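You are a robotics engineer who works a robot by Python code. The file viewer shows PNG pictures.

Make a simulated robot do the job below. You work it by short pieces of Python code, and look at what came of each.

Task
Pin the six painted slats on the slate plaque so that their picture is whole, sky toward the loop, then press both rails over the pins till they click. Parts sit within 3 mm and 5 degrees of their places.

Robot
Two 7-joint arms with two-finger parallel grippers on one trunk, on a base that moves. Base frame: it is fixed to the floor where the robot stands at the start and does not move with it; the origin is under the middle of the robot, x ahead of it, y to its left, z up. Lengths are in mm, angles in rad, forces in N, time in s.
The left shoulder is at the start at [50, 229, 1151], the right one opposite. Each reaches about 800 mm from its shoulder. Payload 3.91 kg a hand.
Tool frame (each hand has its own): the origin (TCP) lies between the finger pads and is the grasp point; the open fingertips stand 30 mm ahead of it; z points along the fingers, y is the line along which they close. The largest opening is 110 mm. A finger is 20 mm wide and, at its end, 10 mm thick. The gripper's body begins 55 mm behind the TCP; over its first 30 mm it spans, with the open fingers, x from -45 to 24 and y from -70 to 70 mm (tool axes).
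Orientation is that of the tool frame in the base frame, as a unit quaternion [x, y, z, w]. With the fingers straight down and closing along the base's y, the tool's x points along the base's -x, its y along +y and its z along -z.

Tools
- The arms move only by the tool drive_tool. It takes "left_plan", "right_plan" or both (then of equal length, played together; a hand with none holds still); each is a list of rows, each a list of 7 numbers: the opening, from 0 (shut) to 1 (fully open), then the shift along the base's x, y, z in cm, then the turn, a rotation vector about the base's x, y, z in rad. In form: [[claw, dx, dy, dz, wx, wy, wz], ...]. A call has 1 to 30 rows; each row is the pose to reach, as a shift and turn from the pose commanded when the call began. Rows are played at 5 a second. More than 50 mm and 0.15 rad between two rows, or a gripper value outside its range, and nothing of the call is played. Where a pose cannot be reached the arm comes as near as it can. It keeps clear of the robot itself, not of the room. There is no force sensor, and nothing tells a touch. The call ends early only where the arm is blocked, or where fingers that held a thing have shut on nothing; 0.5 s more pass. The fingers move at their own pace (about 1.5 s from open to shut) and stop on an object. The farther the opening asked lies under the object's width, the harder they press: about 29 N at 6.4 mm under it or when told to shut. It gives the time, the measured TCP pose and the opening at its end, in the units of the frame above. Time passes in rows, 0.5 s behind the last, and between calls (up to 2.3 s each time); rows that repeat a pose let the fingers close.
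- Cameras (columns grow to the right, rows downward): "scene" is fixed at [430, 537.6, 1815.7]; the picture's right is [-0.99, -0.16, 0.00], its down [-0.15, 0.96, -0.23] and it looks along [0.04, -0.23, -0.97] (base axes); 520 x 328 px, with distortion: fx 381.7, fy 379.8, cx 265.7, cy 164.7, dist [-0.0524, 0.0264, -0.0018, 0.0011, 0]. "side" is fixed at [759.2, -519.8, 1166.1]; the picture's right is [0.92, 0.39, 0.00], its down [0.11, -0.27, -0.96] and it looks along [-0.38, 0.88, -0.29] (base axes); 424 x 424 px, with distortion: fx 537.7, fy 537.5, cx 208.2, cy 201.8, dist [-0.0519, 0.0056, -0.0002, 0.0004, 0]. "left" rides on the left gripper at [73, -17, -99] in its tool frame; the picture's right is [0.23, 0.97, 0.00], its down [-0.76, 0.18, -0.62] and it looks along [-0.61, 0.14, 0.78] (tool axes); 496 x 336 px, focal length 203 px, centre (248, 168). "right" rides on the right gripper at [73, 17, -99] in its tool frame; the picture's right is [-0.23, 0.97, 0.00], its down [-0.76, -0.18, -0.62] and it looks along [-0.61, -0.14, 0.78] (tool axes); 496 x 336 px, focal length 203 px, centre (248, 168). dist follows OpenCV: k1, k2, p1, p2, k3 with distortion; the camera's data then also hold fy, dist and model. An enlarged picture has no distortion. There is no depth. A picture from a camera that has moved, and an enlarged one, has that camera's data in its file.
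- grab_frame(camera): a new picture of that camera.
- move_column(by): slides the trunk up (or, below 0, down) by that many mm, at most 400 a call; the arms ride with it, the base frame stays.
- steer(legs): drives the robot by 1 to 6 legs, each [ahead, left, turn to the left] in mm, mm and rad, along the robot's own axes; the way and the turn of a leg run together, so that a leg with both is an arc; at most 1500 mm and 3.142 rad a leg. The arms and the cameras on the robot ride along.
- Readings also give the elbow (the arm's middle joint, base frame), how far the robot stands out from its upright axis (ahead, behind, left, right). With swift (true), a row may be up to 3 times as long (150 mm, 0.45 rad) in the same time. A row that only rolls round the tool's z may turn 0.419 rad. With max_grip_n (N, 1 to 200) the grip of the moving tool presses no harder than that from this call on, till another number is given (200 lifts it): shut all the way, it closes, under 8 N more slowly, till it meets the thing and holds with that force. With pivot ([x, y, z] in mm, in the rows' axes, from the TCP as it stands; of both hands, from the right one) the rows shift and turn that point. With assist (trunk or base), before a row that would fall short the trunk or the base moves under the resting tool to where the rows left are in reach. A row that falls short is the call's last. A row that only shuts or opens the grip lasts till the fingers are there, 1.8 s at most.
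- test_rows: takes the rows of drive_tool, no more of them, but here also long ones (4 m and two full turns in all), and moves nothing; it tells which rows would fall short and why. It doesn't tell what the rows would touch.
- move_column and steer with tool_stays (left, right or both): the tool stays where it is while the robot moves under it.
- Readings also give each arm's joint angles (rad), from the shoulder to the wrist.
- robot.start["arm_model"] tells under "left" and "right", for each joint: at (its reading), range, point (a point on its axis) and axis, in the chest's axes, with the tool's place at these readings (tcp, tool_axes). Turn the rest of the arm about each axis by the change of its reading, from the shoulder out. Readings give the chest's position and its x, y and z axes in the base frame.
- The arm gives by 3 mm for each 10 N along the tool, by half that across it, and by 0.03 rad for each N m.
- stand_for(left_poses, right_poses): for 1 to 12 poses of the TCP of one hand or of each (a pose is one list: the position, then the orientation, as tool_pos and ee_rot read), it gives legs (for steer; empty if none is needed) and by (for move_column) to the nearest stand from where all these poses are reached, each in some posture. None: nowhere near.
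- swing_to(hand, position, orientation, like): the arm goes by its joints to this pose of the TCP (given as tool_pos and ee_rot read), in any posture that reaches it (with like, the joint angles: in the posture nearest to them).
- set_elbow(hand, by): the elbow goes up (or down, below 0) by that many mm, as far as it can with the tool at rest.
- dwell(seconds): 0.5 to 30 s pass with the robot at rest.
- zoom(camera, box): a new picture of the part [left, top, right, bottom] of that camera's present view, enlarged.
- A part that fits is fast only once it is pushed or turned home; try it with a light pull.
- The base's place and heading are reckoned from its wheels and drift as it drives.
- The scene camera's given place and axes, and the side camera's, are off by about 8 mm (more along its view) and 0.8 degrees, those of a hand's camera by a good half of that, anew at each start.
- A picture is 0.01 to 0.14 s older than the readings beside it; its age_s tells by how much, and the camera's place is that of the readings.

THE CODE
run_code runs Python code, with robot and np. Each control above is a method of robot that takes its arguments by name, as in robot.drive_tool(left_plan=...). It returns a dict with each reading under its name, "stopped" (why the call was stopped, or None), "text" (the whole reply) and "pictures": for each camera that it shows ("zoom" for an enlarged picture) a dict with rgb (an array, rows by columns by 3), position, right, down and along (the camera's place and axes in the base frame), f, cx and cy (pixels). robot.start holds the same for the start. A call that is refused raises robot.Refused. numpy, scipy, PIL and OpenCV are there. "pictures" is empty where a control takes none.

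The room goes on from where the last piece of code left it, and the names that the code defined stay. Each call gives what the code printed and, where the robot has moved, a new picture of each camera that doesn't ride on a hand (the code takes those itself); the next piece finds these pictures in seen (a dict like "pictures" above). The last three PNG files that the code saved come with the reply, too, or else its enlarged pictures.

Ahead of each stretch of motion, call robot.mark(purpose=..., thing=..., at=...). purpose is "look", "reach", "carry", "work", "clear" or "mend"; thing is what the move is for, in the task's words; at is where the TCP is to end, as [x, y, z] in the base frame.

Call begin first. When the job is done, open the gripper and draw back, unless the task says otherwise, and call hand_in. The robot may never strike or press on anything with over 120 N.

Request:
begin()

```text
The code runs in /workdir/runs/start0.
time_s: 0.0
left_tool_pos: [336.7, 355.1, 1064.8]
left_ee_rot: [-0.002, 1.0, 0.0, 0.0]
left_width: 110.0
left_joint angles: [-0.176, 1.887, 0.384, 2.131, 1.937, -1.567, 0.649]
left_elbow: [88.1, 520.8, 1249.9]
right_tool_pos: [283.5, 52.2, 1128.3]
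right_ee_rot: [0.0, 1.0, -0.001, 0.0]
right_width: 109.8
right_joint angles: [1.742, 0.03, -1.159, 1.838, -1.281, 1.916, -1.248]
right_elbow: [352.4, -217.4, 1212.5]
trunk travel left (down, up): [-371.0, 132.0]
robot x, y, heading: [1.0, -2.0, -0.001]
stands out: [416.0, 295.0, 593.0, 295.0]
chest position: [0.8, 0.4, 1150.7]
chest axes: [[1.0, 0.0, 0.0], [0.0, 1.0, 0.0], [0.0, 0.0, 1.0]]
at 0 s; pictures: scene, side
```

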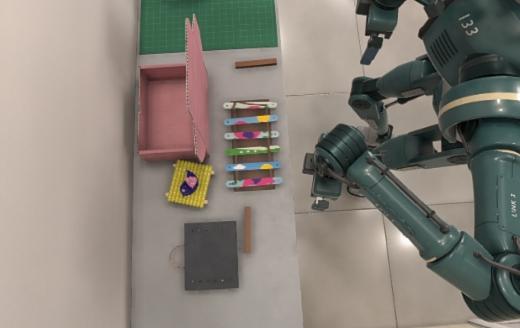

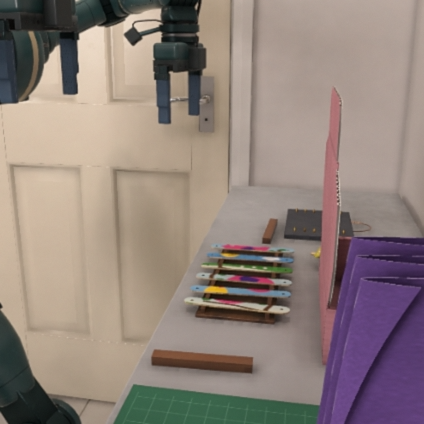

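```python
from PIL import Image
import cv2, json
print(robot.start.keys())
print(robot.start["text"])
print(robot.start["arm_model"])
def save(p,name,s=1):
    im=Image.fromarray(p['rgb'])
    if s!=1: im=im.resize((im.width*s,im.height*s),Image.LANCZOS)
    im.save(name)
def info(p):
    print({k:(v if k!='rgb' else v.shape) for k,v in p.items()})
z1=robot.zoom(camera="scene",box=[205,90,305,200])['pictures']['zoom'];info(z1);save(z1,'z1.png')
z2=robot.zoom(camera="scene",box=[160,195,270,305])['pictures']['zoom'];info(z2);save(z2,'z2.png')
z3=robot.zoom(camera="side",box=[170,190,380,340])['pictures']['zoom'];info(z3);save(z3,'z3.png')
```

```text
dict_keys(['stopped', 'text', 'time_s', 'left_tool_pos', 'left_ee_rot', 'left_width', 'left_joint angles', 'left_elbow', 'right_tool_pos', 'right_ee_rot', 'right_width', 'right_joint angles', 'right_elbow', 'trunk travel left (down, up)', 'robot x, y, heading', 'stands out', 'chest position', 'chest axes', 'pictures', 'arm_model'])
time_s: 0.0
left_tool_pos: [336.7, 355.1, 1064.8]
left_ee_rot: [-0.002, 1.0, 0.0, 0.0]
left_width: 110.0
left_joint angles: [-0.176, 1.887, 0.384, 2.131, 1.937, -1.567, 0.649]
left_elbow: [88.1, 520.8, 1249.9]
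right_tool_pos: [283.5, 52.2, 1128.3]
right_ee_rot: [0.0, 1.0, -0.001, 0.0]
right_width: 109.8
right_joint angles: [1.742, 0.03, -1.159, 1.838, -1.281, 1.916, -1.248]
right_elbow: [352.4, -217.4, 1212.5]
trunk travel left (down, up): [-371.0, 132.0]
robot x, y, heading: [1.0, -2.0, -0.001]
stands out: [416.0, 295.0, 593.0, 295.0]
chest position: [0.8, 0.4, 1150.7]
chest axes: [[1.0, 0.0, 0.0], [0.0, 1.0, 0.0], [0.0, 0.0, 1.0]]
{'left': {'at': [-0.1761, 1.88653, 0.3831, 2.13157, 1.93732, -1.56696, 0.64926], 'range': [[-1.15192, 2.96706], [-0.40143, 2.56563], [-2.56563, 2.56563], [0.03491, 2.51327], [-2.86234, 2.86234], [-2.00713, 2.00713], [-3.00197, 3.00197]], 'point': [[50.0, 164.6, 0.0], [50.0, 229.0, 0.0], [55.1, 317.4, 28.4], [86.4, 521.4, 98.5], [174.2, 478.3, 105.3], [336.8, 355.1, 104.5], [336.8, 355.1, 49.5]], 'axis': [[0.0, -1.0, 0.0], [0.9845, 0.0, -0.1751], [-0.0544, -0.9506, -0.3056], [0.2136, 0.2879, -0.9335], [-0.7971, 0.6038, 0.0038], [-0.6038, -0.7971, -0.0002], [-0.0002, -0.0001, 1.0]], 'slides': [False, False, False, False, False, False, False], 'tcp': [336.8, 355.1, -85.5], 'tool_axes': [[-1.0, -0.0011, -0.0002], [-0.0011, 1.0, 0.0001], [0.0002, 0.0001, -1.0]]}, 'right': {'at': [1.74184, 0.03054, -1.1596, 1.83766, -1.28037, 1.91724, -1.24756], 'range': [[-1.15192, 2.96706], [-0.40143, 2.56563], [-2.56563, 2.56563], [0.03491, 2.51327], [-2.86234, 2.86234], [-2.00713, 2.00713], [-3.00197, 3.00197]], 'point': [[50.0, -164.6, 0.0], [50.0, -229.0, 0.0], [141.6, -231.8, 15.8], [354.5, -220.1, 60.7], [344.6, -130.3, 98.7], [283.7, 51.7, 168.0], [283.7, 51.7, 113.0]], 'axis': [[0.0, -1.0, 0.0], [0.1702, 0.0, -0.9854], [0.9849, -0.0305, 0.1702], [-0.1681, -0.3995, 0.9012], [-0.2988, 0.8919, 0.3396], [-0.9482, -0.3176, 0.0], [0.0, 0.0001, -1.0]], 'slides': [False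, False, False, False, False, False, False], 'tcp': [283.7, 51.7, -22.0], 'tool_axes': [[-1.0, 0.0, 0.0], [0.0, 1.0, 0.0001], [0.0, 0.0001, -1.0]]}}
{'position': array([ 430. ,  537.6, 1815.7]), 'right': array([-0.9878, -0.1558,  0.    ]), 'down': array([-0.1515,  0.9606, -0.2329]), 'along': array([ 0.0363, -0.2301, -0.9725]), 'f': 1127.8, 'cx': 291.7, 'cy': 222.3, 'age_s': 0.09, 'rgb': (327, 520, 3)}
{'position': array([ 430. ,  537.6, 1815.7]), 'right': array([-0.9878, -0.1558,  0.    ]), 'down': array([-0.1515,  0.9606, -0.2329]), 'along': array([ 0.0363, -0.2301, -0.9725]), 'f': 1111.7, 'cx': 409.6, 'cy': -88.9, 'age_s': 0.09, 'rgb': (327, 520, 3)}
{'position': array([ 759.2, -519.8, 1166.1]), 'right': array([0.9195, 0.393 , 0.    ]), 'down': array([ 0.1141, -0.2669, -0.9569]), 'along': array([-0.3761,  0.8799, -0.2903]), 'f': 1077.4, 'cx': 76.8, 'cy': 84.1, 'age_s': 0.074, 'rgb': (424, 424, 3)}
at 0 s; pictures: z1.png, z2.png, z3.png
```

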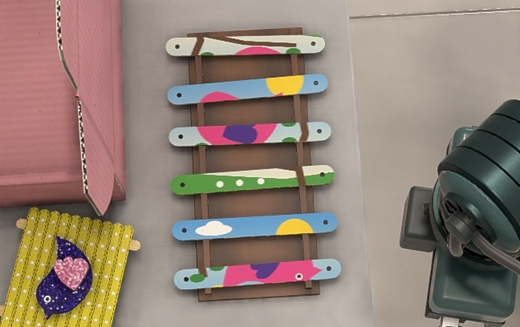

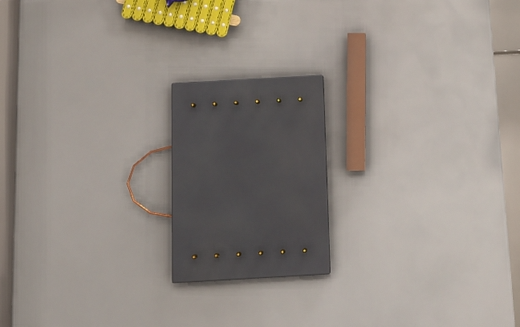

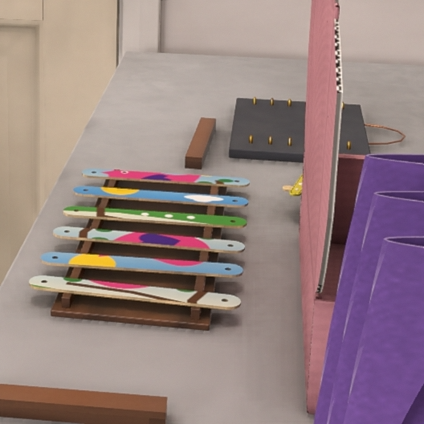

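```python
def Z(cam,box,name=None,s=2):
    p=robot.zoom(camera=cam,box=box)['pictures']['zoom']
    if name: save(p,name,s)
    return p
za=Z("scene",[215,95,290,145],'za.png');info(za)
zb=Z("scene",[215,143,290,193],'zb.png');info(zb)
zc=Z("side",[180,230,300,330],'zc.png');info(zc)
```

```text
{'position': array([ 430. ,  537.6, 1815.7]), 'right': array([-0.9878, -0.1558,  0.    ]), 'down': array([-0.1515,  0.9606, -0.2329]), 'along': array([ 0.0363, -0.2301, -0.9725]), 'f': 2478.5, 'cx': 346.0, 'cy': 455.6, 'age_s': 0.09, 'rgb': (327, 520, 3)}
{'position': array([ 430. ,  537.6, 1815.7]), 'right': array([-0.9878, -0.1558,  0.    ]), 'down': array([-0.1515,  0.9606, -0.2329]), 'along': array([ 0.0363, -0.2301, -0.9725]), 'f': 2482.7, 'cx': 345.8, 'cy': 141.6, 'age_s': 0.09, 'rgb': (327, 520, 3)}
{'position': array([ 759.2, -519.8, 1166.1]), 'right': array([0.9195, 0.393 , 0.    ]), 'down': array([ 0.1141, -0.2669, -0.9569]), 'along': array([-0.3761,  0.8799, -0.2903]), 'f': 1892.7, 'cx': 99.5, 'cy': -64.4, 'age_s': 0.074, 'rgb': (424, 424, 3)}
at 0 s; pictures: za.png, zb.png, zc.png
```

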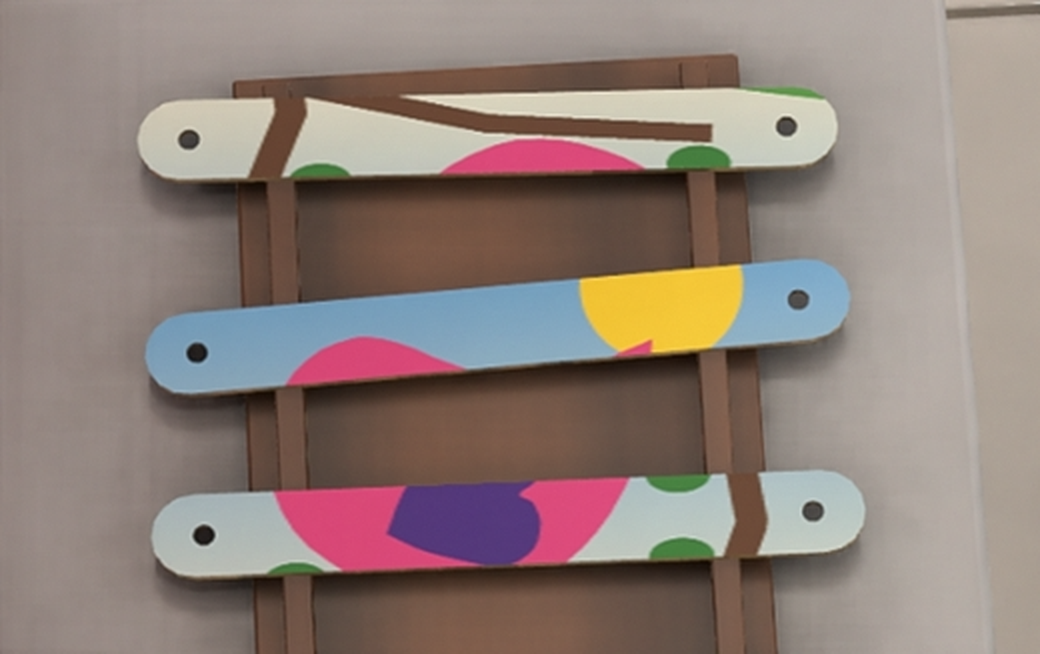

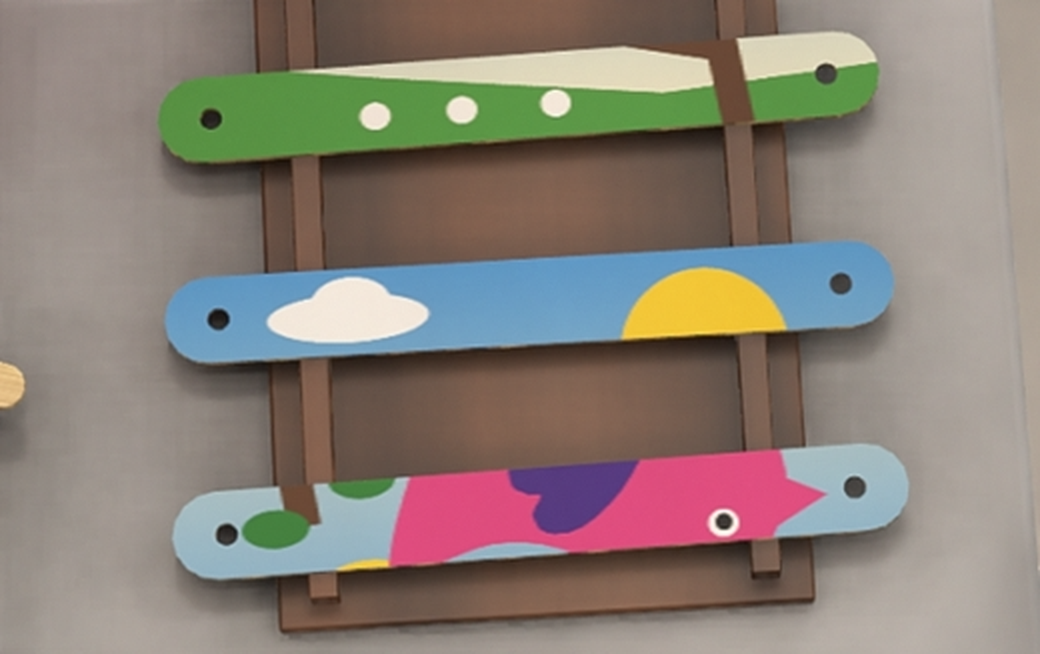

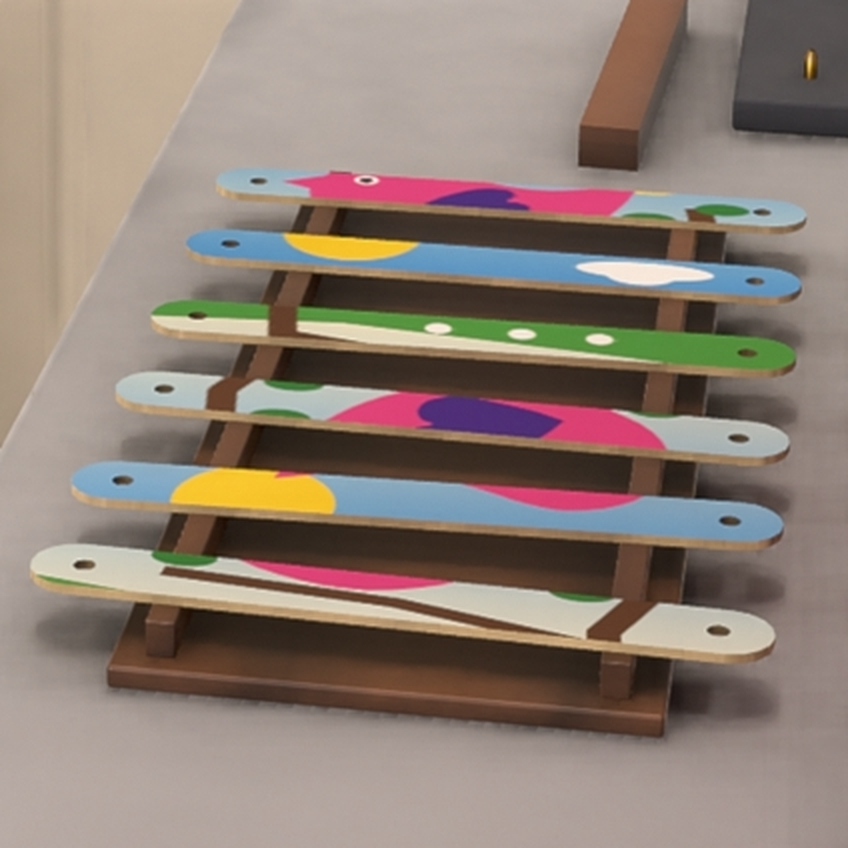

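```python
def ray(p,u,v):
    d=p['along']+p['right']*(u-p['cx'])/p['f']+p['down']*(v-p['cy'])/p.get('fy',p['f'])
    return np.array(p['position'],float),d/np.linalg.norm(d)
def tri(rs):
    A=np.zeros((3,3));b=np.zeros(3)
    for o,d in rs:
        M=np.eye(3)-np.outer(d,d);A+=M;b+=M@o
    X=np.linalg.solve(A,b)
    return X,[np.linalg.norm(np.cross(X-o,d)) for o,d in rs]
def onz(p,u,v,z):
    o,d=ray(p,u,v);return o+d*(z-o[2])/d[2]
def proj(p,X):
    X=np.asarray(X,float)-p['position']
    return np.stack([p['cx']+p['f']*(X@p['right'])/(X@p['along']),p['cy']+p['f']*(X@p['down'])/(X@p['along'])],-1)
np.set_printoptions(precision=2,suppress=True,linewidth=150)
H={'A':((za,189,139,719,630),(za,787,126,84,565)),'B':((za,197,352,730,521),(za,798,299,123,480)),'C':((za,204,535,739,438),(za,813,511,164,388)),
'D':((zb,211,119,747,353),(zb,826,74,198,315)),'E':((zb,218,319,755,281),(zb,841,283,230,243)),'F':((zb,227,534,762,212),(zb,855,487,258,181))}
for k,v in H.items():
    P=[]
    for p,a,b,c,d in v:
        X,e=tri([ray(p,a/2,b/2),ray(zc,c/2,d/2)]);P.append(X);print(k,X,np.array(e))
    print('  len',np.linalg.norm(P[0]-P[1]))
zd=Z("side",[255,195,325,265],'zd.png');info(zd)
ze=Z("scene",[178,212,262,262],'ze.png');info(ze)
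zf=Z("scene",[165,250,249,300],'zf.png');info(zf)
```

```text
A [595.89 142.77 804.77] [7.25 7.25]
A [468.37 118.17 804.05] [6.93 6.93]
  len 129.8791113057848
B [585.18 190.58 804.47] [7.53 7.53]
B [459.75 157.3  803.99] [7.14 7.14]
  len 129.77767369988635
C [576.2  230.93 804.32] [7.68 7.68]
C [449.07 204.25 803.83] [7.39 7.39]
  len 129.89398884006368
D [565.83 276.78 804.03] [7.98 7.98]
D [439.8  245.83 803.55] [7.5 7.5]
  len 129.77659181853937
E [556.48 319.16 803.98] [8.18 8.18]
E [429.68 290.3  803.42] [7.71 7.71]
  len 130.04982354606892
F [546.4  363.77 803.84] [8.33 8.33]
F [420.06 332.8  803.04] [7.96 7.96]
  len 130.07455324315438
{'position': array([ 759.2, -519.8, 1166.1]), 'right': array([0.92, 0.39, 0.  ]), 'down': array([ 0.11, -0.27, -0.96]), 'along': array([-0.38,  0.88, -0.29]), 'f': 3240.2, 'cx': -282.3, 'cy': 41.2, 'age_s': 0.074, 'rgb': (424, 424, 3)}
{'position': array([ 430. ,  537.6, 1815.7]), 'right': array([-0.99, -0.16,  0.  ]), 'down': array([-0.15,  0.96, -0.23]), 'along': array([ 0.04, -0.23, -0.97]), 'f': 2343.0, 'cx': 542.7, 'cy': -285.1, 'age_s': 0.09, 'rgb': (327, 520, 3)}
{'position': array([ 430. ,  537.6, 1815.7]), 'right': array([-0.99, -0.16,  0.  ]), 'down': array([-0.15,  0.96, -0.23]), 'along': array([ 0.04, -0.23, -0.97]), 'f': 2331.4, 'cx': 622.5, 'cy': -519.7, 'age_s': 0.09, 'rgb': (327, 520, 3)}
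at 0 s; pictures: zd.png, ze.png, zf.png
```

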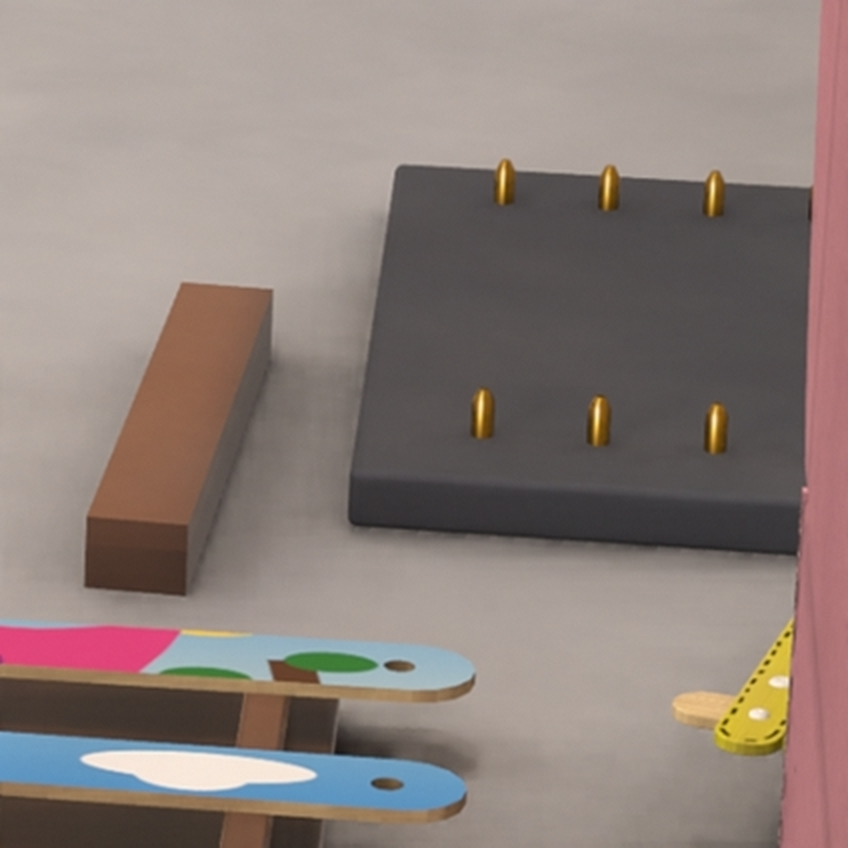

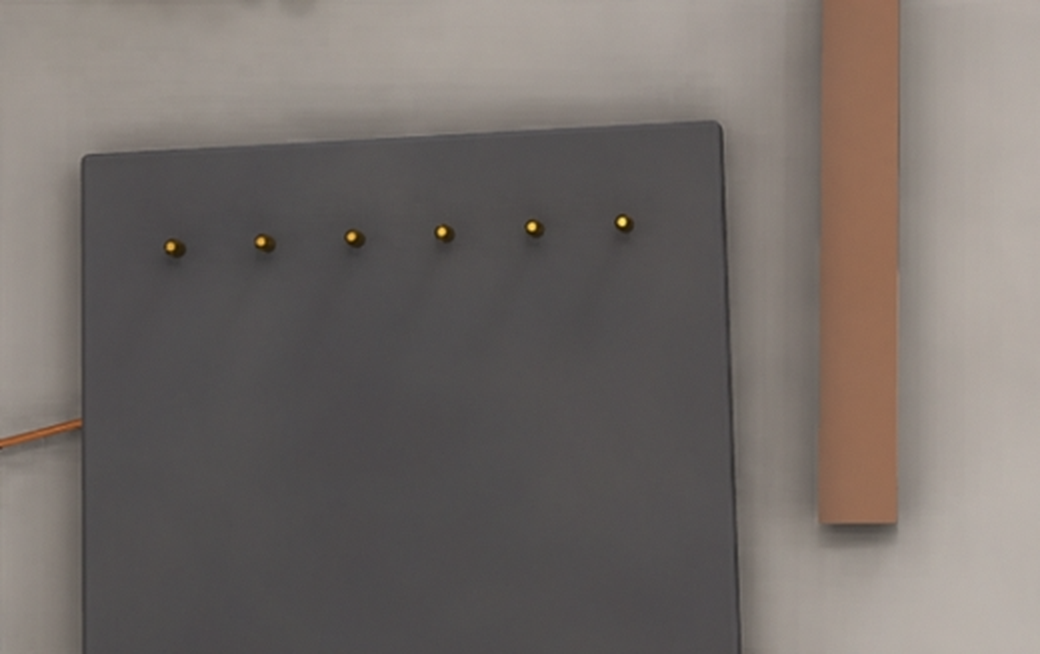

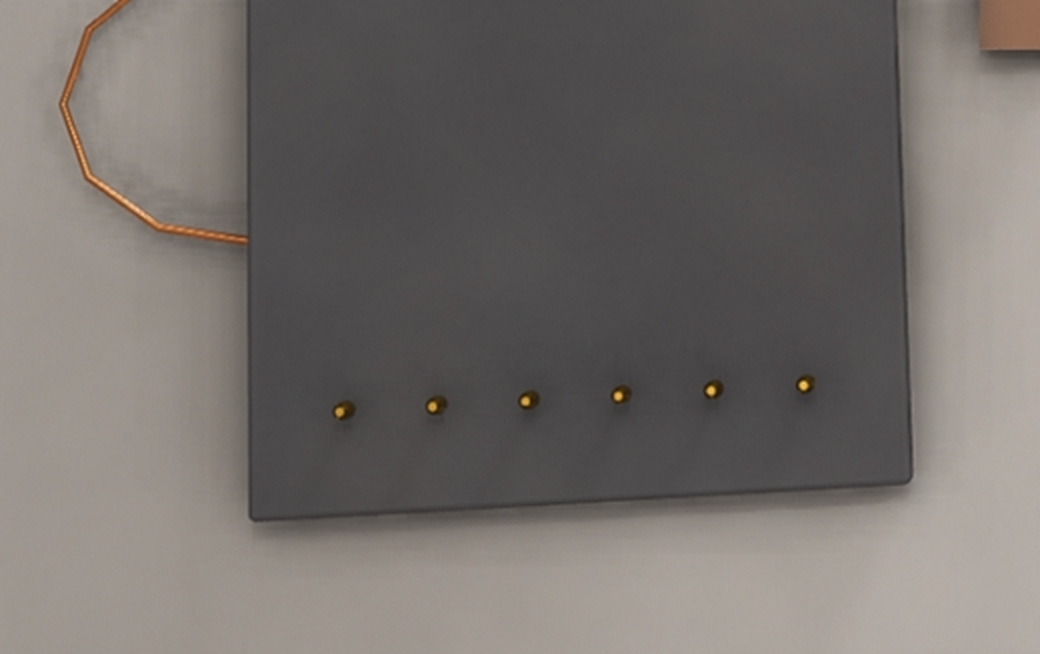

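```python
for (p,a,b,c,d) in [(ze,623,223,483,390),(ze,533,228,599,396),(ze,443,233,716,404),(zf,804,385,505,159),(zf,712,390,610,165),(zf,620,396,715,171),(ze,720,122,351,477),(zf,912,483,397,166),(ze,897,523,182,283),(ze,820,523,273,290)]:
    X,e=tri([ray(p,a/2,b/2),ray(zd,c/2,d/2)]);print(X,np.array(e))
L0=robot.grab_frame(camera="left")['pictures']['left'];info(L0);save(L0,'L0.png',2)
R0=robot.grab_frame(camera="right")['pictures']['right'];info(R0);save(R0,'R0.png',2)
S0=robot.grab_frame(camera="scene")['pictures']['scene'];info(S0);save(S0,'S0.png',2)
```

```text
[529.14 483.27 805.95] [9.02 9.02]
[547.71 487.4  806.29] [9.1 9.1]
[566.33 491.51 806.3 ] [9.16 9.16]
[501.39 610.59 805.75] [9.66 9.66]
[520.04 614.63 805.87] [9.63 9.63]
[538.59 618.85 805.94] [9.66 9.66]
[513.62 458.28 796.68] [8.72 8.72]
[476.69 627.02 796.35] [9.43 9.43]
[461.7  535.26 799.23] [8.94 8.94]
[477.66 537.85 799.35] [9.01 9.01]
{'position': array([ 263.8,  337.9, 1163. ]), 'right': array([-0.23,  0.97, -0.  ]), 'down': array([0.76, 0.18, 0.62]), 'along': array([ 0.61,  0.14, -0.78]), 'f': 203.2, 'cx': 248.0, 'cy': 168.0, 'age_s': 0.094, 'rgb': (336, 496, 3)}
{'position': array([ 209.8,   67.7, 1227.1]), 'right': array([ 0.23,  0.97, -0.  ]), 'down': array([ 0.76, -0.18,  0.62]), 'along': array([ 0.61, -0.14, -0.78]), 'f': 203.2, 'cx': 248.0, 'cy': 168.0, 'age_s': 0.08, 'rgb': (336, 496, 3)}
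{'position': array([ 430. ,  537.6, 1815.7]), 'right': array([-0.99, -0.16,  0.  ]), 'down': array([-0.15,  0.96, -0.23]), 'along': array([ 0.04, -0.23, -0.97]), 'f': 381.7, 'cx': 265.7, 'cy': 164.7, 'fy': 379.8, 'dist': array([-0.05,  0.03, -0.  ,  0.  ,  0.  ]), 'model': 'radial', 'age_s': 0.09, 'rgb': (328, 520, 3)}
at 0 s; pictures: L0.png, R0.png, S0.png
```

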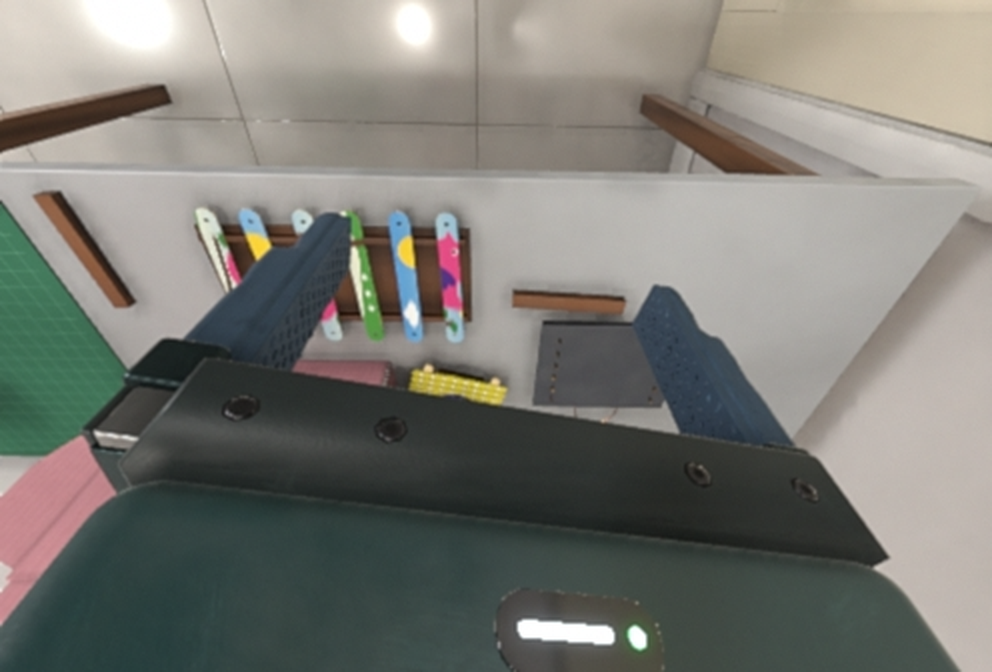

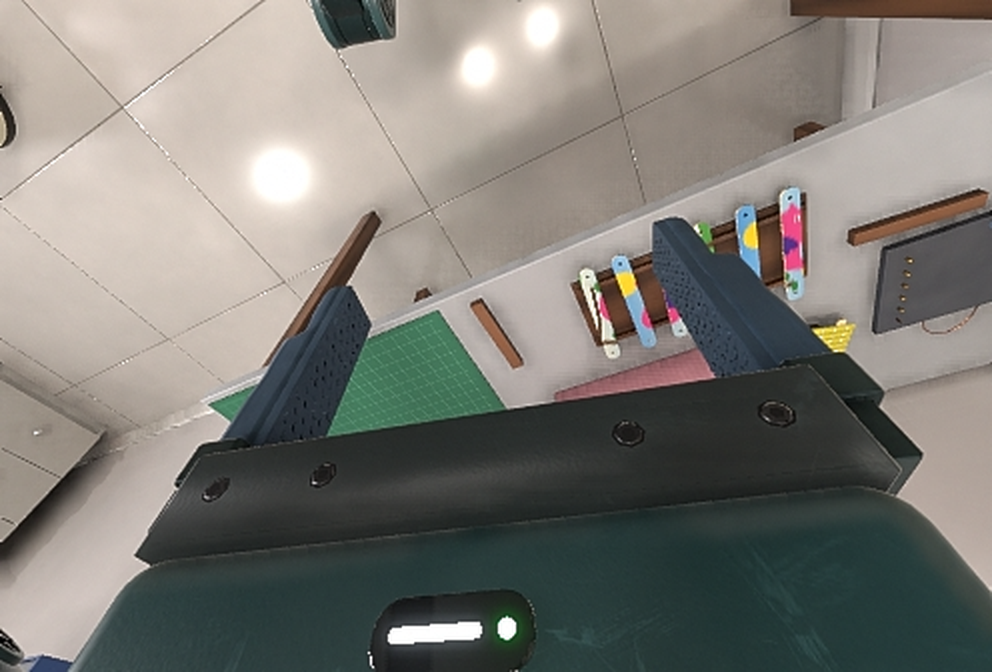

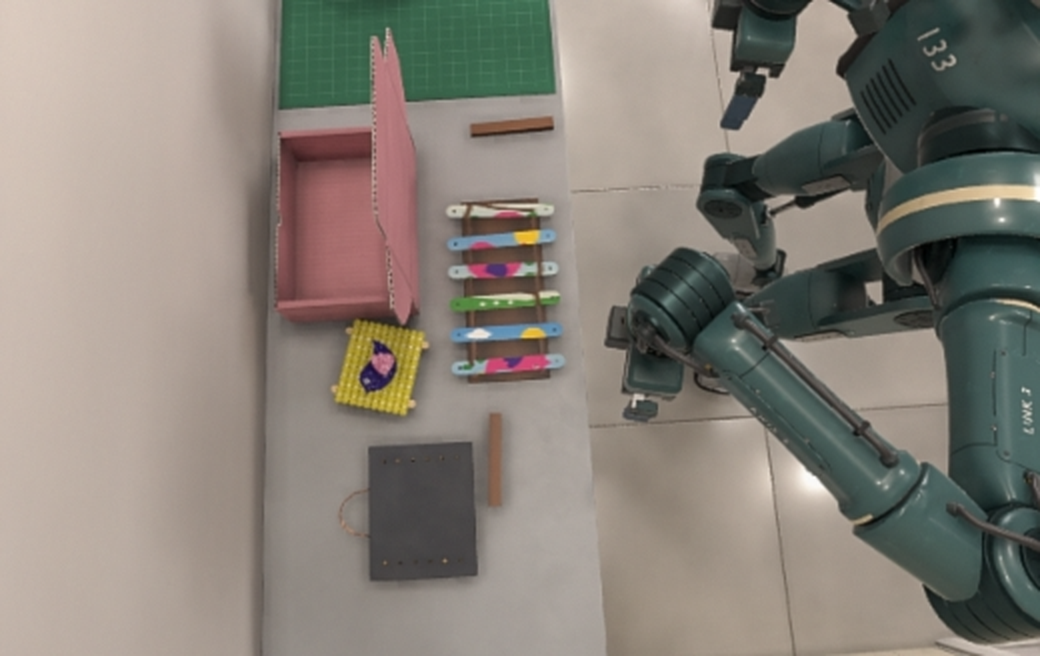

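```python
from scipy.spatial.transform import Rotation as Rot
zg=Z("scene",[215,40,299,90],'zg.png');
zh=Z("side",[145,305,260,420],'zh.png');
zi=Z("left",[120,90,204,146],'zi.png');info(zi)
def und(p,u,v):
    K=np.array([[p['f'],0,p['cx']],[0,p['fy'],p['cy']],[0,0,1]])
    x=cv2.undistortPoints(np.array([[[u,v]]],float),K,p['dist'],P=K)[0,0];return x
for u,v in [(556,0),(570,190),(590,425),(607,655)]:
    print('edge',onz(S0,*und(S0,u/2,v/2),788))
for u,v in [(417,312),(420,130)]:
    print('box',onz(S0,*und(S0,u/2,v/2),788))
for u,v in [(388,30),(385,240)]:
    print('lid top',onz(S0,*und(S0,u/2,v/2),1050))
for u,v in [(471,128),(553,121)]:
    print('rail2',onz(S0,*und(S0,u/2,v/2),799))
for u,v in [(495,413),(494,505)]:
    print('rail1',onz(S0,*und(S0,u/2,v/2),799))
def Rdown(yaw): return Rot.from_euler('z',yaw)*Rot.from_quat([0,1,0,0])
def pose(x,y,z,yaw): return [x,y,z]+list(Rdown(yaw).as_quat())
a=np.radians(12.3)
PS=[pose(532,130,830,a),pose(483,348,830,a),pose(608,567,828,a+np.pi/2),pose(571,559,828,a-np.pi/2),pose(515,547,828,a+np.pi/2),pose(548,621,828,a),pose(576,493,828,a),pose(530,-70,820,a),pose(480,480,820,a+np.pi/2),pose(608,567,900,a+np.pi/2)]
print(robot.stand_for(left_poses=PS)['text'])
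```

```text
{'position': array([ 263.8,  337.9, 1163. ]), 'right': array([-0.23,  0.97, -0.  ]), 'down': array([0.76, 0.18, 0.62]), 'along': array([ 0.61,  0.14, -0.78]), 'f': 1200.0, 'cx': 755.8, 'cy': 463.2, 'age_s': 0.094, 'rgb': (336, 496, 3)}
edge [ 513.29 -234.77  788.  ]
edge [445.65  79.53 788.  ]
edge [369.78 413.51 788.  ]
edge [307.41 701.2  788.  ]
box [629.8  294.57 788.  ]
box [679.28  18.47 788.  ]
lid top [ 676.88   31.25 1050.  ]
lid top [ 627.81  283.68 1050.  ]
rail2 [603.12   9.4  799.  ]
rail2 [485.98 -20.48 799.  ]
rail1 [498.02 418.65 799.  ]
rail1 [479.29 538.18 799.  ]
legs: [[225.0, 75.0, 0.0]]
by: 0.0
at 0 s; pictures: scene, side, zg.png, zh.png, zi.png
```

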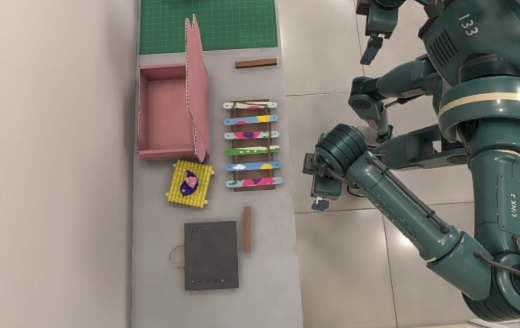

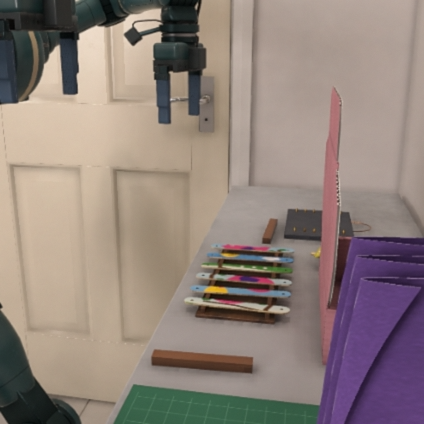

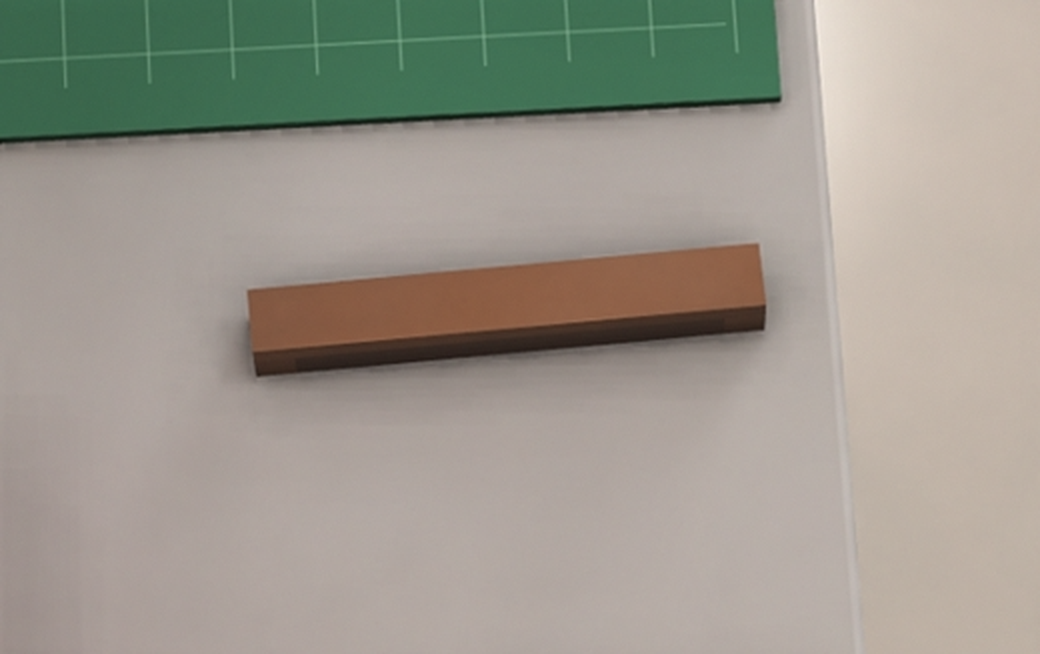

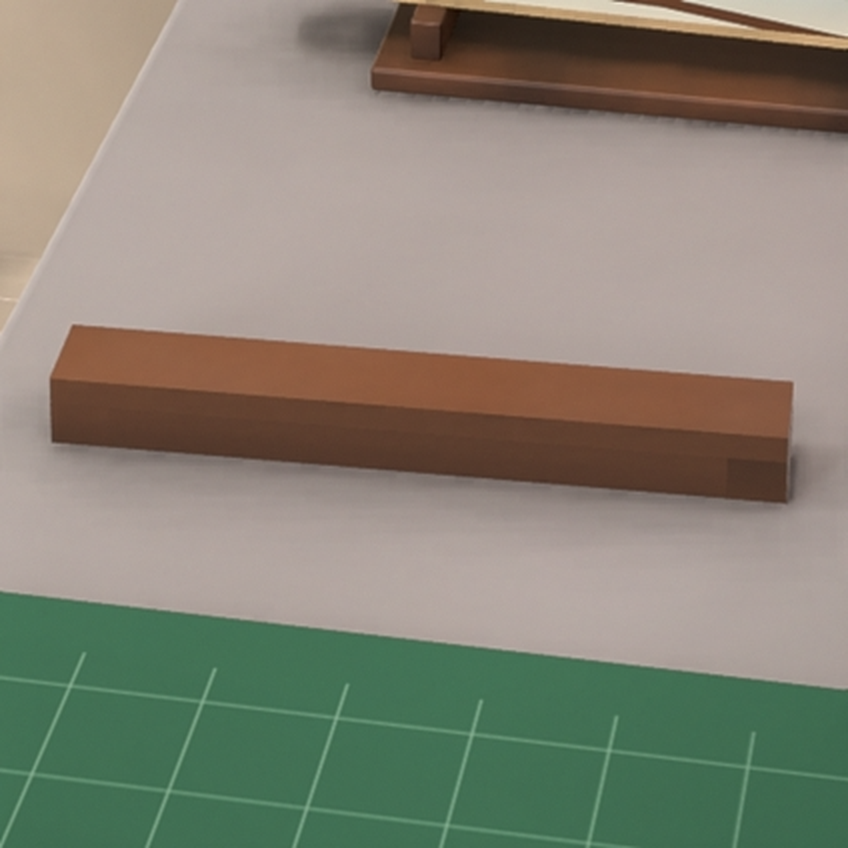

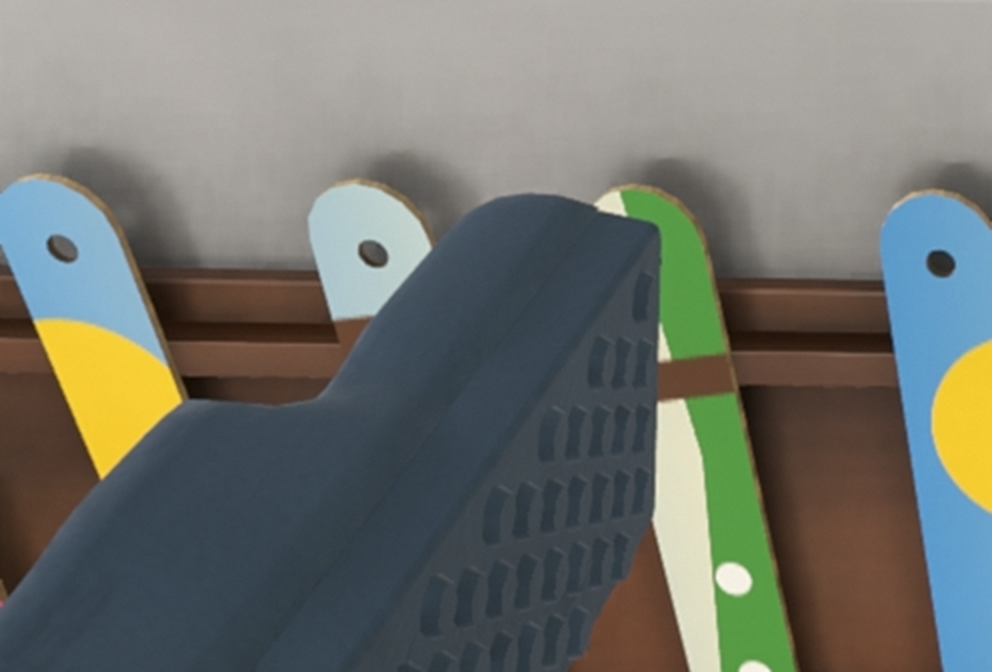

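```python
np.set_printoptions(precision=4,suppress=True,linewidth=150)
r0=robot.grab_frame(camera="left");print(r0['text']);L0=r0['pictures']['left'];info(L0)
def camR(p): 
    M=np.stack([p['right'],p['down'],p['along']],1);U,_,Vt=np.linalg.svd(M);return U@Vt
Rt0=Rot.from_quat(robot.start['left_ee_rot']).as_matrix();pt0=np.array(robot.start['left_tool_pos'])
print(robot.start['left_ee_rot'],Rt0.T@camR(L0),Rt0.T@(L0['position']-pt0))
def zat(cam,u,v,w=83,h=56,W=496,Hh=336):
    l=int(round(min(max(u-w/2,0),W-w)));t=int(round(min(max(v-h/2,0),Hh-h)))
    return robot.zoom(camera=cam,box=[l,t,l+w,t+h])['pictures']['zoom']
def overlay(p,pts,name,s=2,lines=[]):
    im=np.array(Image.fromarray(p['rgb']).resize((p['rgb'].shape[1]*s,p['rgb'].shape[0]*s),Image.BICUBIC))
    for X in pts:
        u=proj(p,X)*s;cv2.drawMarker(im,(int(u[0]),int(u[1])),(255,0,0),cv2.MARKER_CROSS,9,1)
    for Ln in lines:
        u=(proj(p,Ln)*s-0.5)*16;cv2.polylines(im,[u.astype(np.int32)],False,(255,0,0),1,cv2.LINE_AA,4)
    if name: Image.fromarray(im).save(name)
    return im
F0={}
for sgn in (-1,1):
    u=proj(L0,pt0+Rt0@np.array([0,sgn*55,25]));p=zat('left',*u);F0[sgn]=p
    q=dict(p);q['rgb']=(255*(p['rgb']/255.)**0.6).astype(np.uint8)
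    overlay(q,[pt0+Rt0@np.array([x,sgn*y,z]) for x in(-10,10) for y in (55,) for z in (30,20,10)]+[pt0+Rt0@np.array([10,sgn*65,30])],f'f{sgn}.png')
```

```text
taken
{'position': array([ 263.8,  337.9, 1163. ]), 'right': array([-0.2289,  0.9735, -0.0007]), 'down': array([0.7616, 0.1795, 0.6227]), 'along': array([ 0.6062,  0.142 , -0.7825]), 'f': 203.2, 'cx': 248.0, 'cy': 168.0, 'age_s': 0.094, 'rgb': (336, 496, 3)}
[-0.002, 1.0, 0.0, 0.0] [[ 0.225  -0.7623 -0.6068]
 [ 0.9744  0.1765  0.1396]
 [ 0.0007 -0.6227  0.7825]] [ 72.9682 -16.9083 -98.2   ]
at 0 s; pictures: f-1.png, f1.png
```

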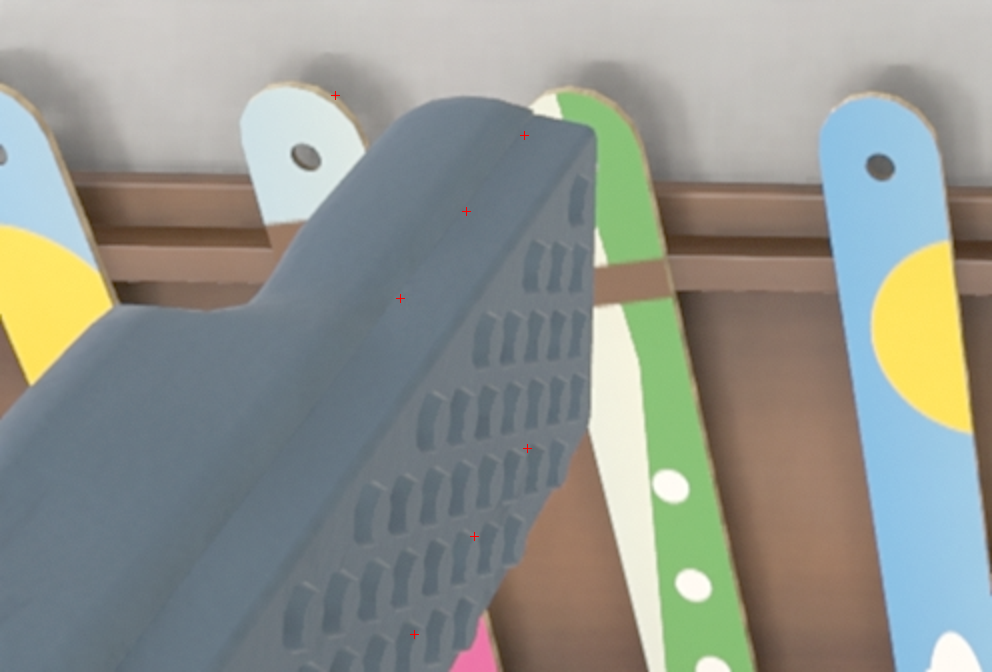

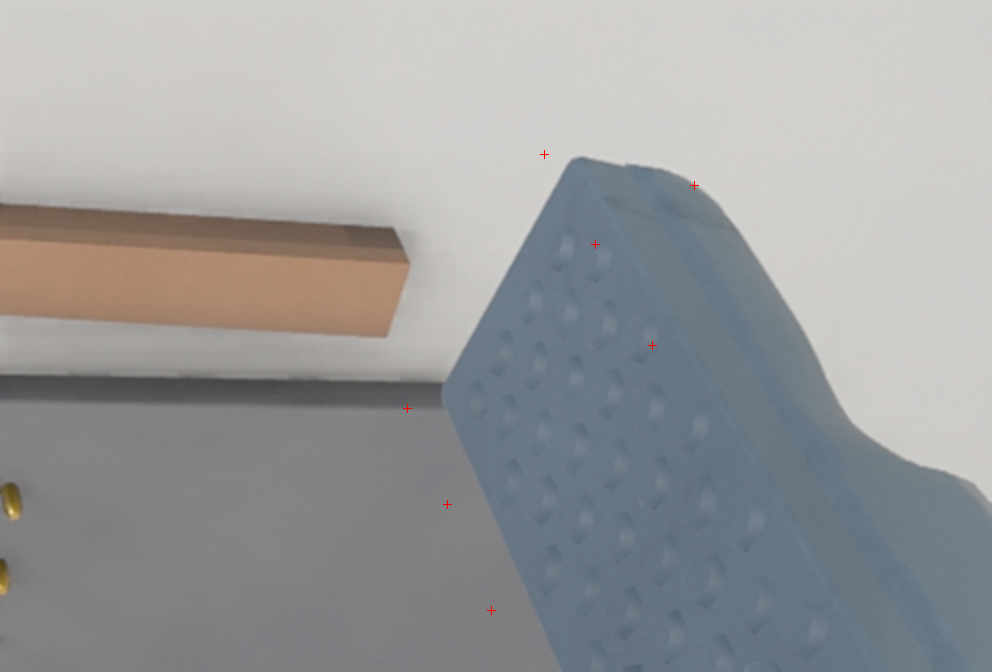

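```python
from scipy.ndimage import map_coordinates, gaussian_filter
from scipy.optimize import least_squares
def samp(p,uv):
    im=p['rgb'].astype(float)
    return np.stack([map_coordinates(im[...,c],[uv[...,1]-0.5,uv[...,0]-0.5],order=1,mode='nearest') for c in range(3)],-1)
def rect(p,C,half=(10,10),res=0.1,ax=None):
    if ax is None: ax=np.eye(3)
    xs=np.arange(-half[0],half[0],res)+res/2;ys=np.arange(-half[1],half[1],res)+res/2
    X=np.asarray(C,float)+xs[None,:,None]*ax[:,0]+ys[::-1,None,None]*ax[:,1]
    uv=proj(p,X);out=samp(p,uv)
    h,w=p['rgb'].shape[:2]
    out[(uv[...,0]<0)|(uv[...,0]>w)|(uv[...,1]<0)|(uv[...,1]>h)]=0
    return out
def find_hole(p,C,search=6,r0=2.35):
    res=0.1;half=search+4.5
    im=rect(p,C,(half,half),res);g=im.mean(-1).astype(np.float32)
    yy,xx=np.mgrid[-40:41,-40:41]*res;rr=np.hypot(xx,yy)
    T=(rr>r0).astype(np.float32)
    m=cv2.matchTemplate(g,T,cv2.TM_CCOEFF_NORMED);_,sc,_,loc=cv2.minMaxLoc(m)
    c=np.array(C,float)+np.array([(loc[0]+40.5)*res-half,half-(loc[1]+40.5)*res,0])
    for it in range(2):
        th=np.linspace(0,2*np.pi,48,endpoint=False);rs=np.arange(1.5,3.3,0.03)
        D=np.stack([np.cos(th),np.sin(th),0*th],-1)
        S=samp(p,proj(p,c+D[:,None]*rs[None,:,None]))
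        d=np.linalg.norm(S-S[:,-6:].mean(1,keepdims=True),axis=-1)
        gr=-np.gradient(gaussian_filter(d,(0,3)),axis=1)
        pts=(c+D*rs[gr.argmax(1)][:,None])[:,:2]
        s=least_squares(lambda q:np.hypot(*(pts-q[:2]).T)-q[2],[c[0],c[1],r0],loss='soft_l1',f_scale=0.05)
        c[:2]=s.x[:2]
    return c,s.x[2],sc,np.median(abs(s.fun))
def norm_uv(p,uv): return np.array([(uv[0]-p['cx'])/p['f'],(uv[1]-p['cy'])/p['f']])
def circ(c,r,ax=np.eye(3)):
    th=np.linspace(0,2*np.pi,40);return np.asarray(c)+r*(np.cos(th)[:,None]*ax[:,0]+np.sin(th)[:,None]*ax[:,1])
def crop(p,X,lines=[],half=30,s=4):
    im=overlay(p,[],None,s,lines);u=(proj(p,X)*s).astype(int);h=half*s
    im=np.pad(im,((h,h),(h,h),(0,0)));u=np.clip(u,0,[p['rgb'].shape[1]*s,p['rgb'].shape[0]*s]);return im[u[1]:u[1]+2*h,u[0]:u[0]+2*h]
def sheet(ims,name,cols=6):
    ims=list(ims)
    while len(ims)%cols: ims.append(0*ims[0])
    Image.fromarray(np.vstack([np.hstack(ims[i:i+cols]) for i in range(0,len(ims),cols)]).astype(np.uint8)).save(name)
HP={}
for k,v in H.items():
    for j,(p,a,b,c,d) in enumerate(v): HP[k+'fn'[j]]=tri([ray(p,a/2,b/2),ray(zc,c/2,d/2)])[0]
OBS=[]  # (view, point, normalised uv, sigma)
ims=[]
for k,v in H.items():
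    for j,(p,a,b,c,d) in enumerate(v):
        cc,r,sc,e=find_hole(p,onz(p,a/2,b/2,804),2);OBS.append(('scene',k+'fn'[j],norm_uv(p,proj(p,cc)),1.2e-4));print(k,j,cc,r,sc,e)
        OBS.append(('side',k+'fn'[j],norm_uv(zc,((c+.5)/2,(d+.5)/2)),3e-4))
tmp={}
for k,X in HP.items():
    p=zat('left',*proj(L0,X));cc,r,sc,e=find_hole(p,X,12);print(k,cc-X,r,sc,e);tmp[k]=(p,cc,sc)
    ims.append(crop(p,cc,[circ(cc,r)],20))
sheet(ims,'s.png')
```

```text
A 0 [602.9808 144.5502 804.    ] 2.3227776735383077 0.9622063636779785 0.04561434824569499
A 1 [474.8368 121.2151 804.    ] 2.273290724854282 0.9596689343452454 0.03884700672387931
B 0 [592.4697 192.5958 804.    ] 2.2300020977588133 0.9527192115783691 0.050004564407853946
B 1 [466.2079 160.4018 804.    ] 2.2918290299960398 0.9610158205032349 0.040415591810129436
C 0 [583.646  232.9176 804.    ] 2.267344317529391 0.9546808004379272 0.04473007311872279
C 1 [455.8529 207.3481 804.    ] 2.3043690365510394 0.9614512920379639 0.04486058460363007
D 0 [573.5152 278.9225 804.    ] 2.217188300536199 0.9494404196739197 0.058949654007935504
D 1 [446.7018 248.8111 804.    ] 2.278277224933245 0.6197871565818787 0.03670521684843475
E 0 [564.2496 321.4132 804.    ] 2.2358188504141094 0.9515616297721863 0.047017429603990024
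E 1 [436.8253 293.5241 804.    ] 2.2699827690356758 0.9581993222236633 0.03964267609028038
F 0 [554.4622 366.1476 804.    ] 2.2634295419927426 0.9105414152145386 0.04137348923838591
F 1 [427.49   336.0101 804.    ] 2.3111301995723297 0.9626860618591309 0.03528191098315214
Af [ 11.2004 -10.2892   0.    ] 2.1304228160355207 0.4954099953174591 0.2691969497941691
An [ 2.3518 -5.7206  0.    ] 2.2371893673771623 0.9452489614486694 0.039355630546830334
Bf [-4.4099  0.7681  0.    ] 2.0274637929759005 0.6437491774559021 0.2229226982568061
Bn [ 2.5231 -5.4122  0.    ] 2.269258667623457 0.9441925287246704 0.037071886028683165
Cf [ 3.1454 -6.5529  0.    ] 2.2108281258876477 0.9325408935546875 0.05152139296451752
Cn [ 2.9796 -5.2696  0.    ] 2.2476895624881132 0.9594571590423584 0.029635462328162943
Df [ 3.7766 -6.4774  0.    ] 2.1815322852349945 0.8064797520637512 0.04246887105889052
Dn [12.5578  9.7131  0.    ] 2.73092398133037 0.5047234296798706 0.2308310121148942
Ef [ 3.9273 -6.1865  0.    ] 2.202700386386179 0.941965639591217 0.04504315419034599
En [ 3.8763 -4.8015  0.    ] 2.2204237924978827 0.9516318440437317 0.028617557981900354
Ff [ 4.3848 -5.9707  0.    ] 2.196634924336355 0.8757962584495544 0.030492752581038784
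Fn [ 4.4388 -4.5981  0.    ] 2.232069411894661 0.9526845812797546 0.035858311037072266
at 0 s; pictures: s.png
```

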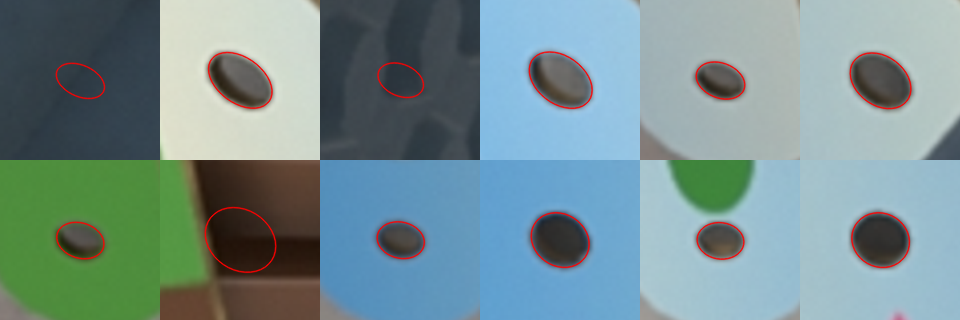

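```python
VIEWS={'scene':(camR(za),np.array(za['position'],float)),'side':(camR(zc),np.array(zc['position'],float)),'L0':(camR(L0),np.array(L0['position'],float))}
for k,(p,cc,sc) in tmp.items():
    if sc>0.8: OBS.append(('L0',k,norm_uv(p,proj(p,cc)),3e-4))
def rz(a): return Rot.from_euler('z',a).as_matrix()
PL=dict(c=np.array([562.,557.,797.]),a=np.radians(12.3),pitch=19.0)
def pin(i,side,PL_=None):
    P=PL_ or PL
    return P['c']+rz(P['a'])@np.array([(2.5-i)*P['pitch'],65*side,0])   # i=0 at the loop; side -1 near (low y)
ims=[]
for side in(-1,1):
    p=zat('left',*proj(L0,pin(2.5,side)+[5,-4,0]));tmp[side]=p
    for i in range(6): ims.append(crop(p,pin(i,side)+[5,-4,4],[],20))
for (u,v) in [(483,413),(599,420),(716,428),(505,182),(610,187),(715,193)]:
    ims.append(crop(zd,onz(zd,u/2,v/2,800),[],20))
sheet(ims,'s.png')
zz=Z('side',[283,220,313,240],'zz.png')
```

```text
at 0 s; pictures: s.png, zz.png
```

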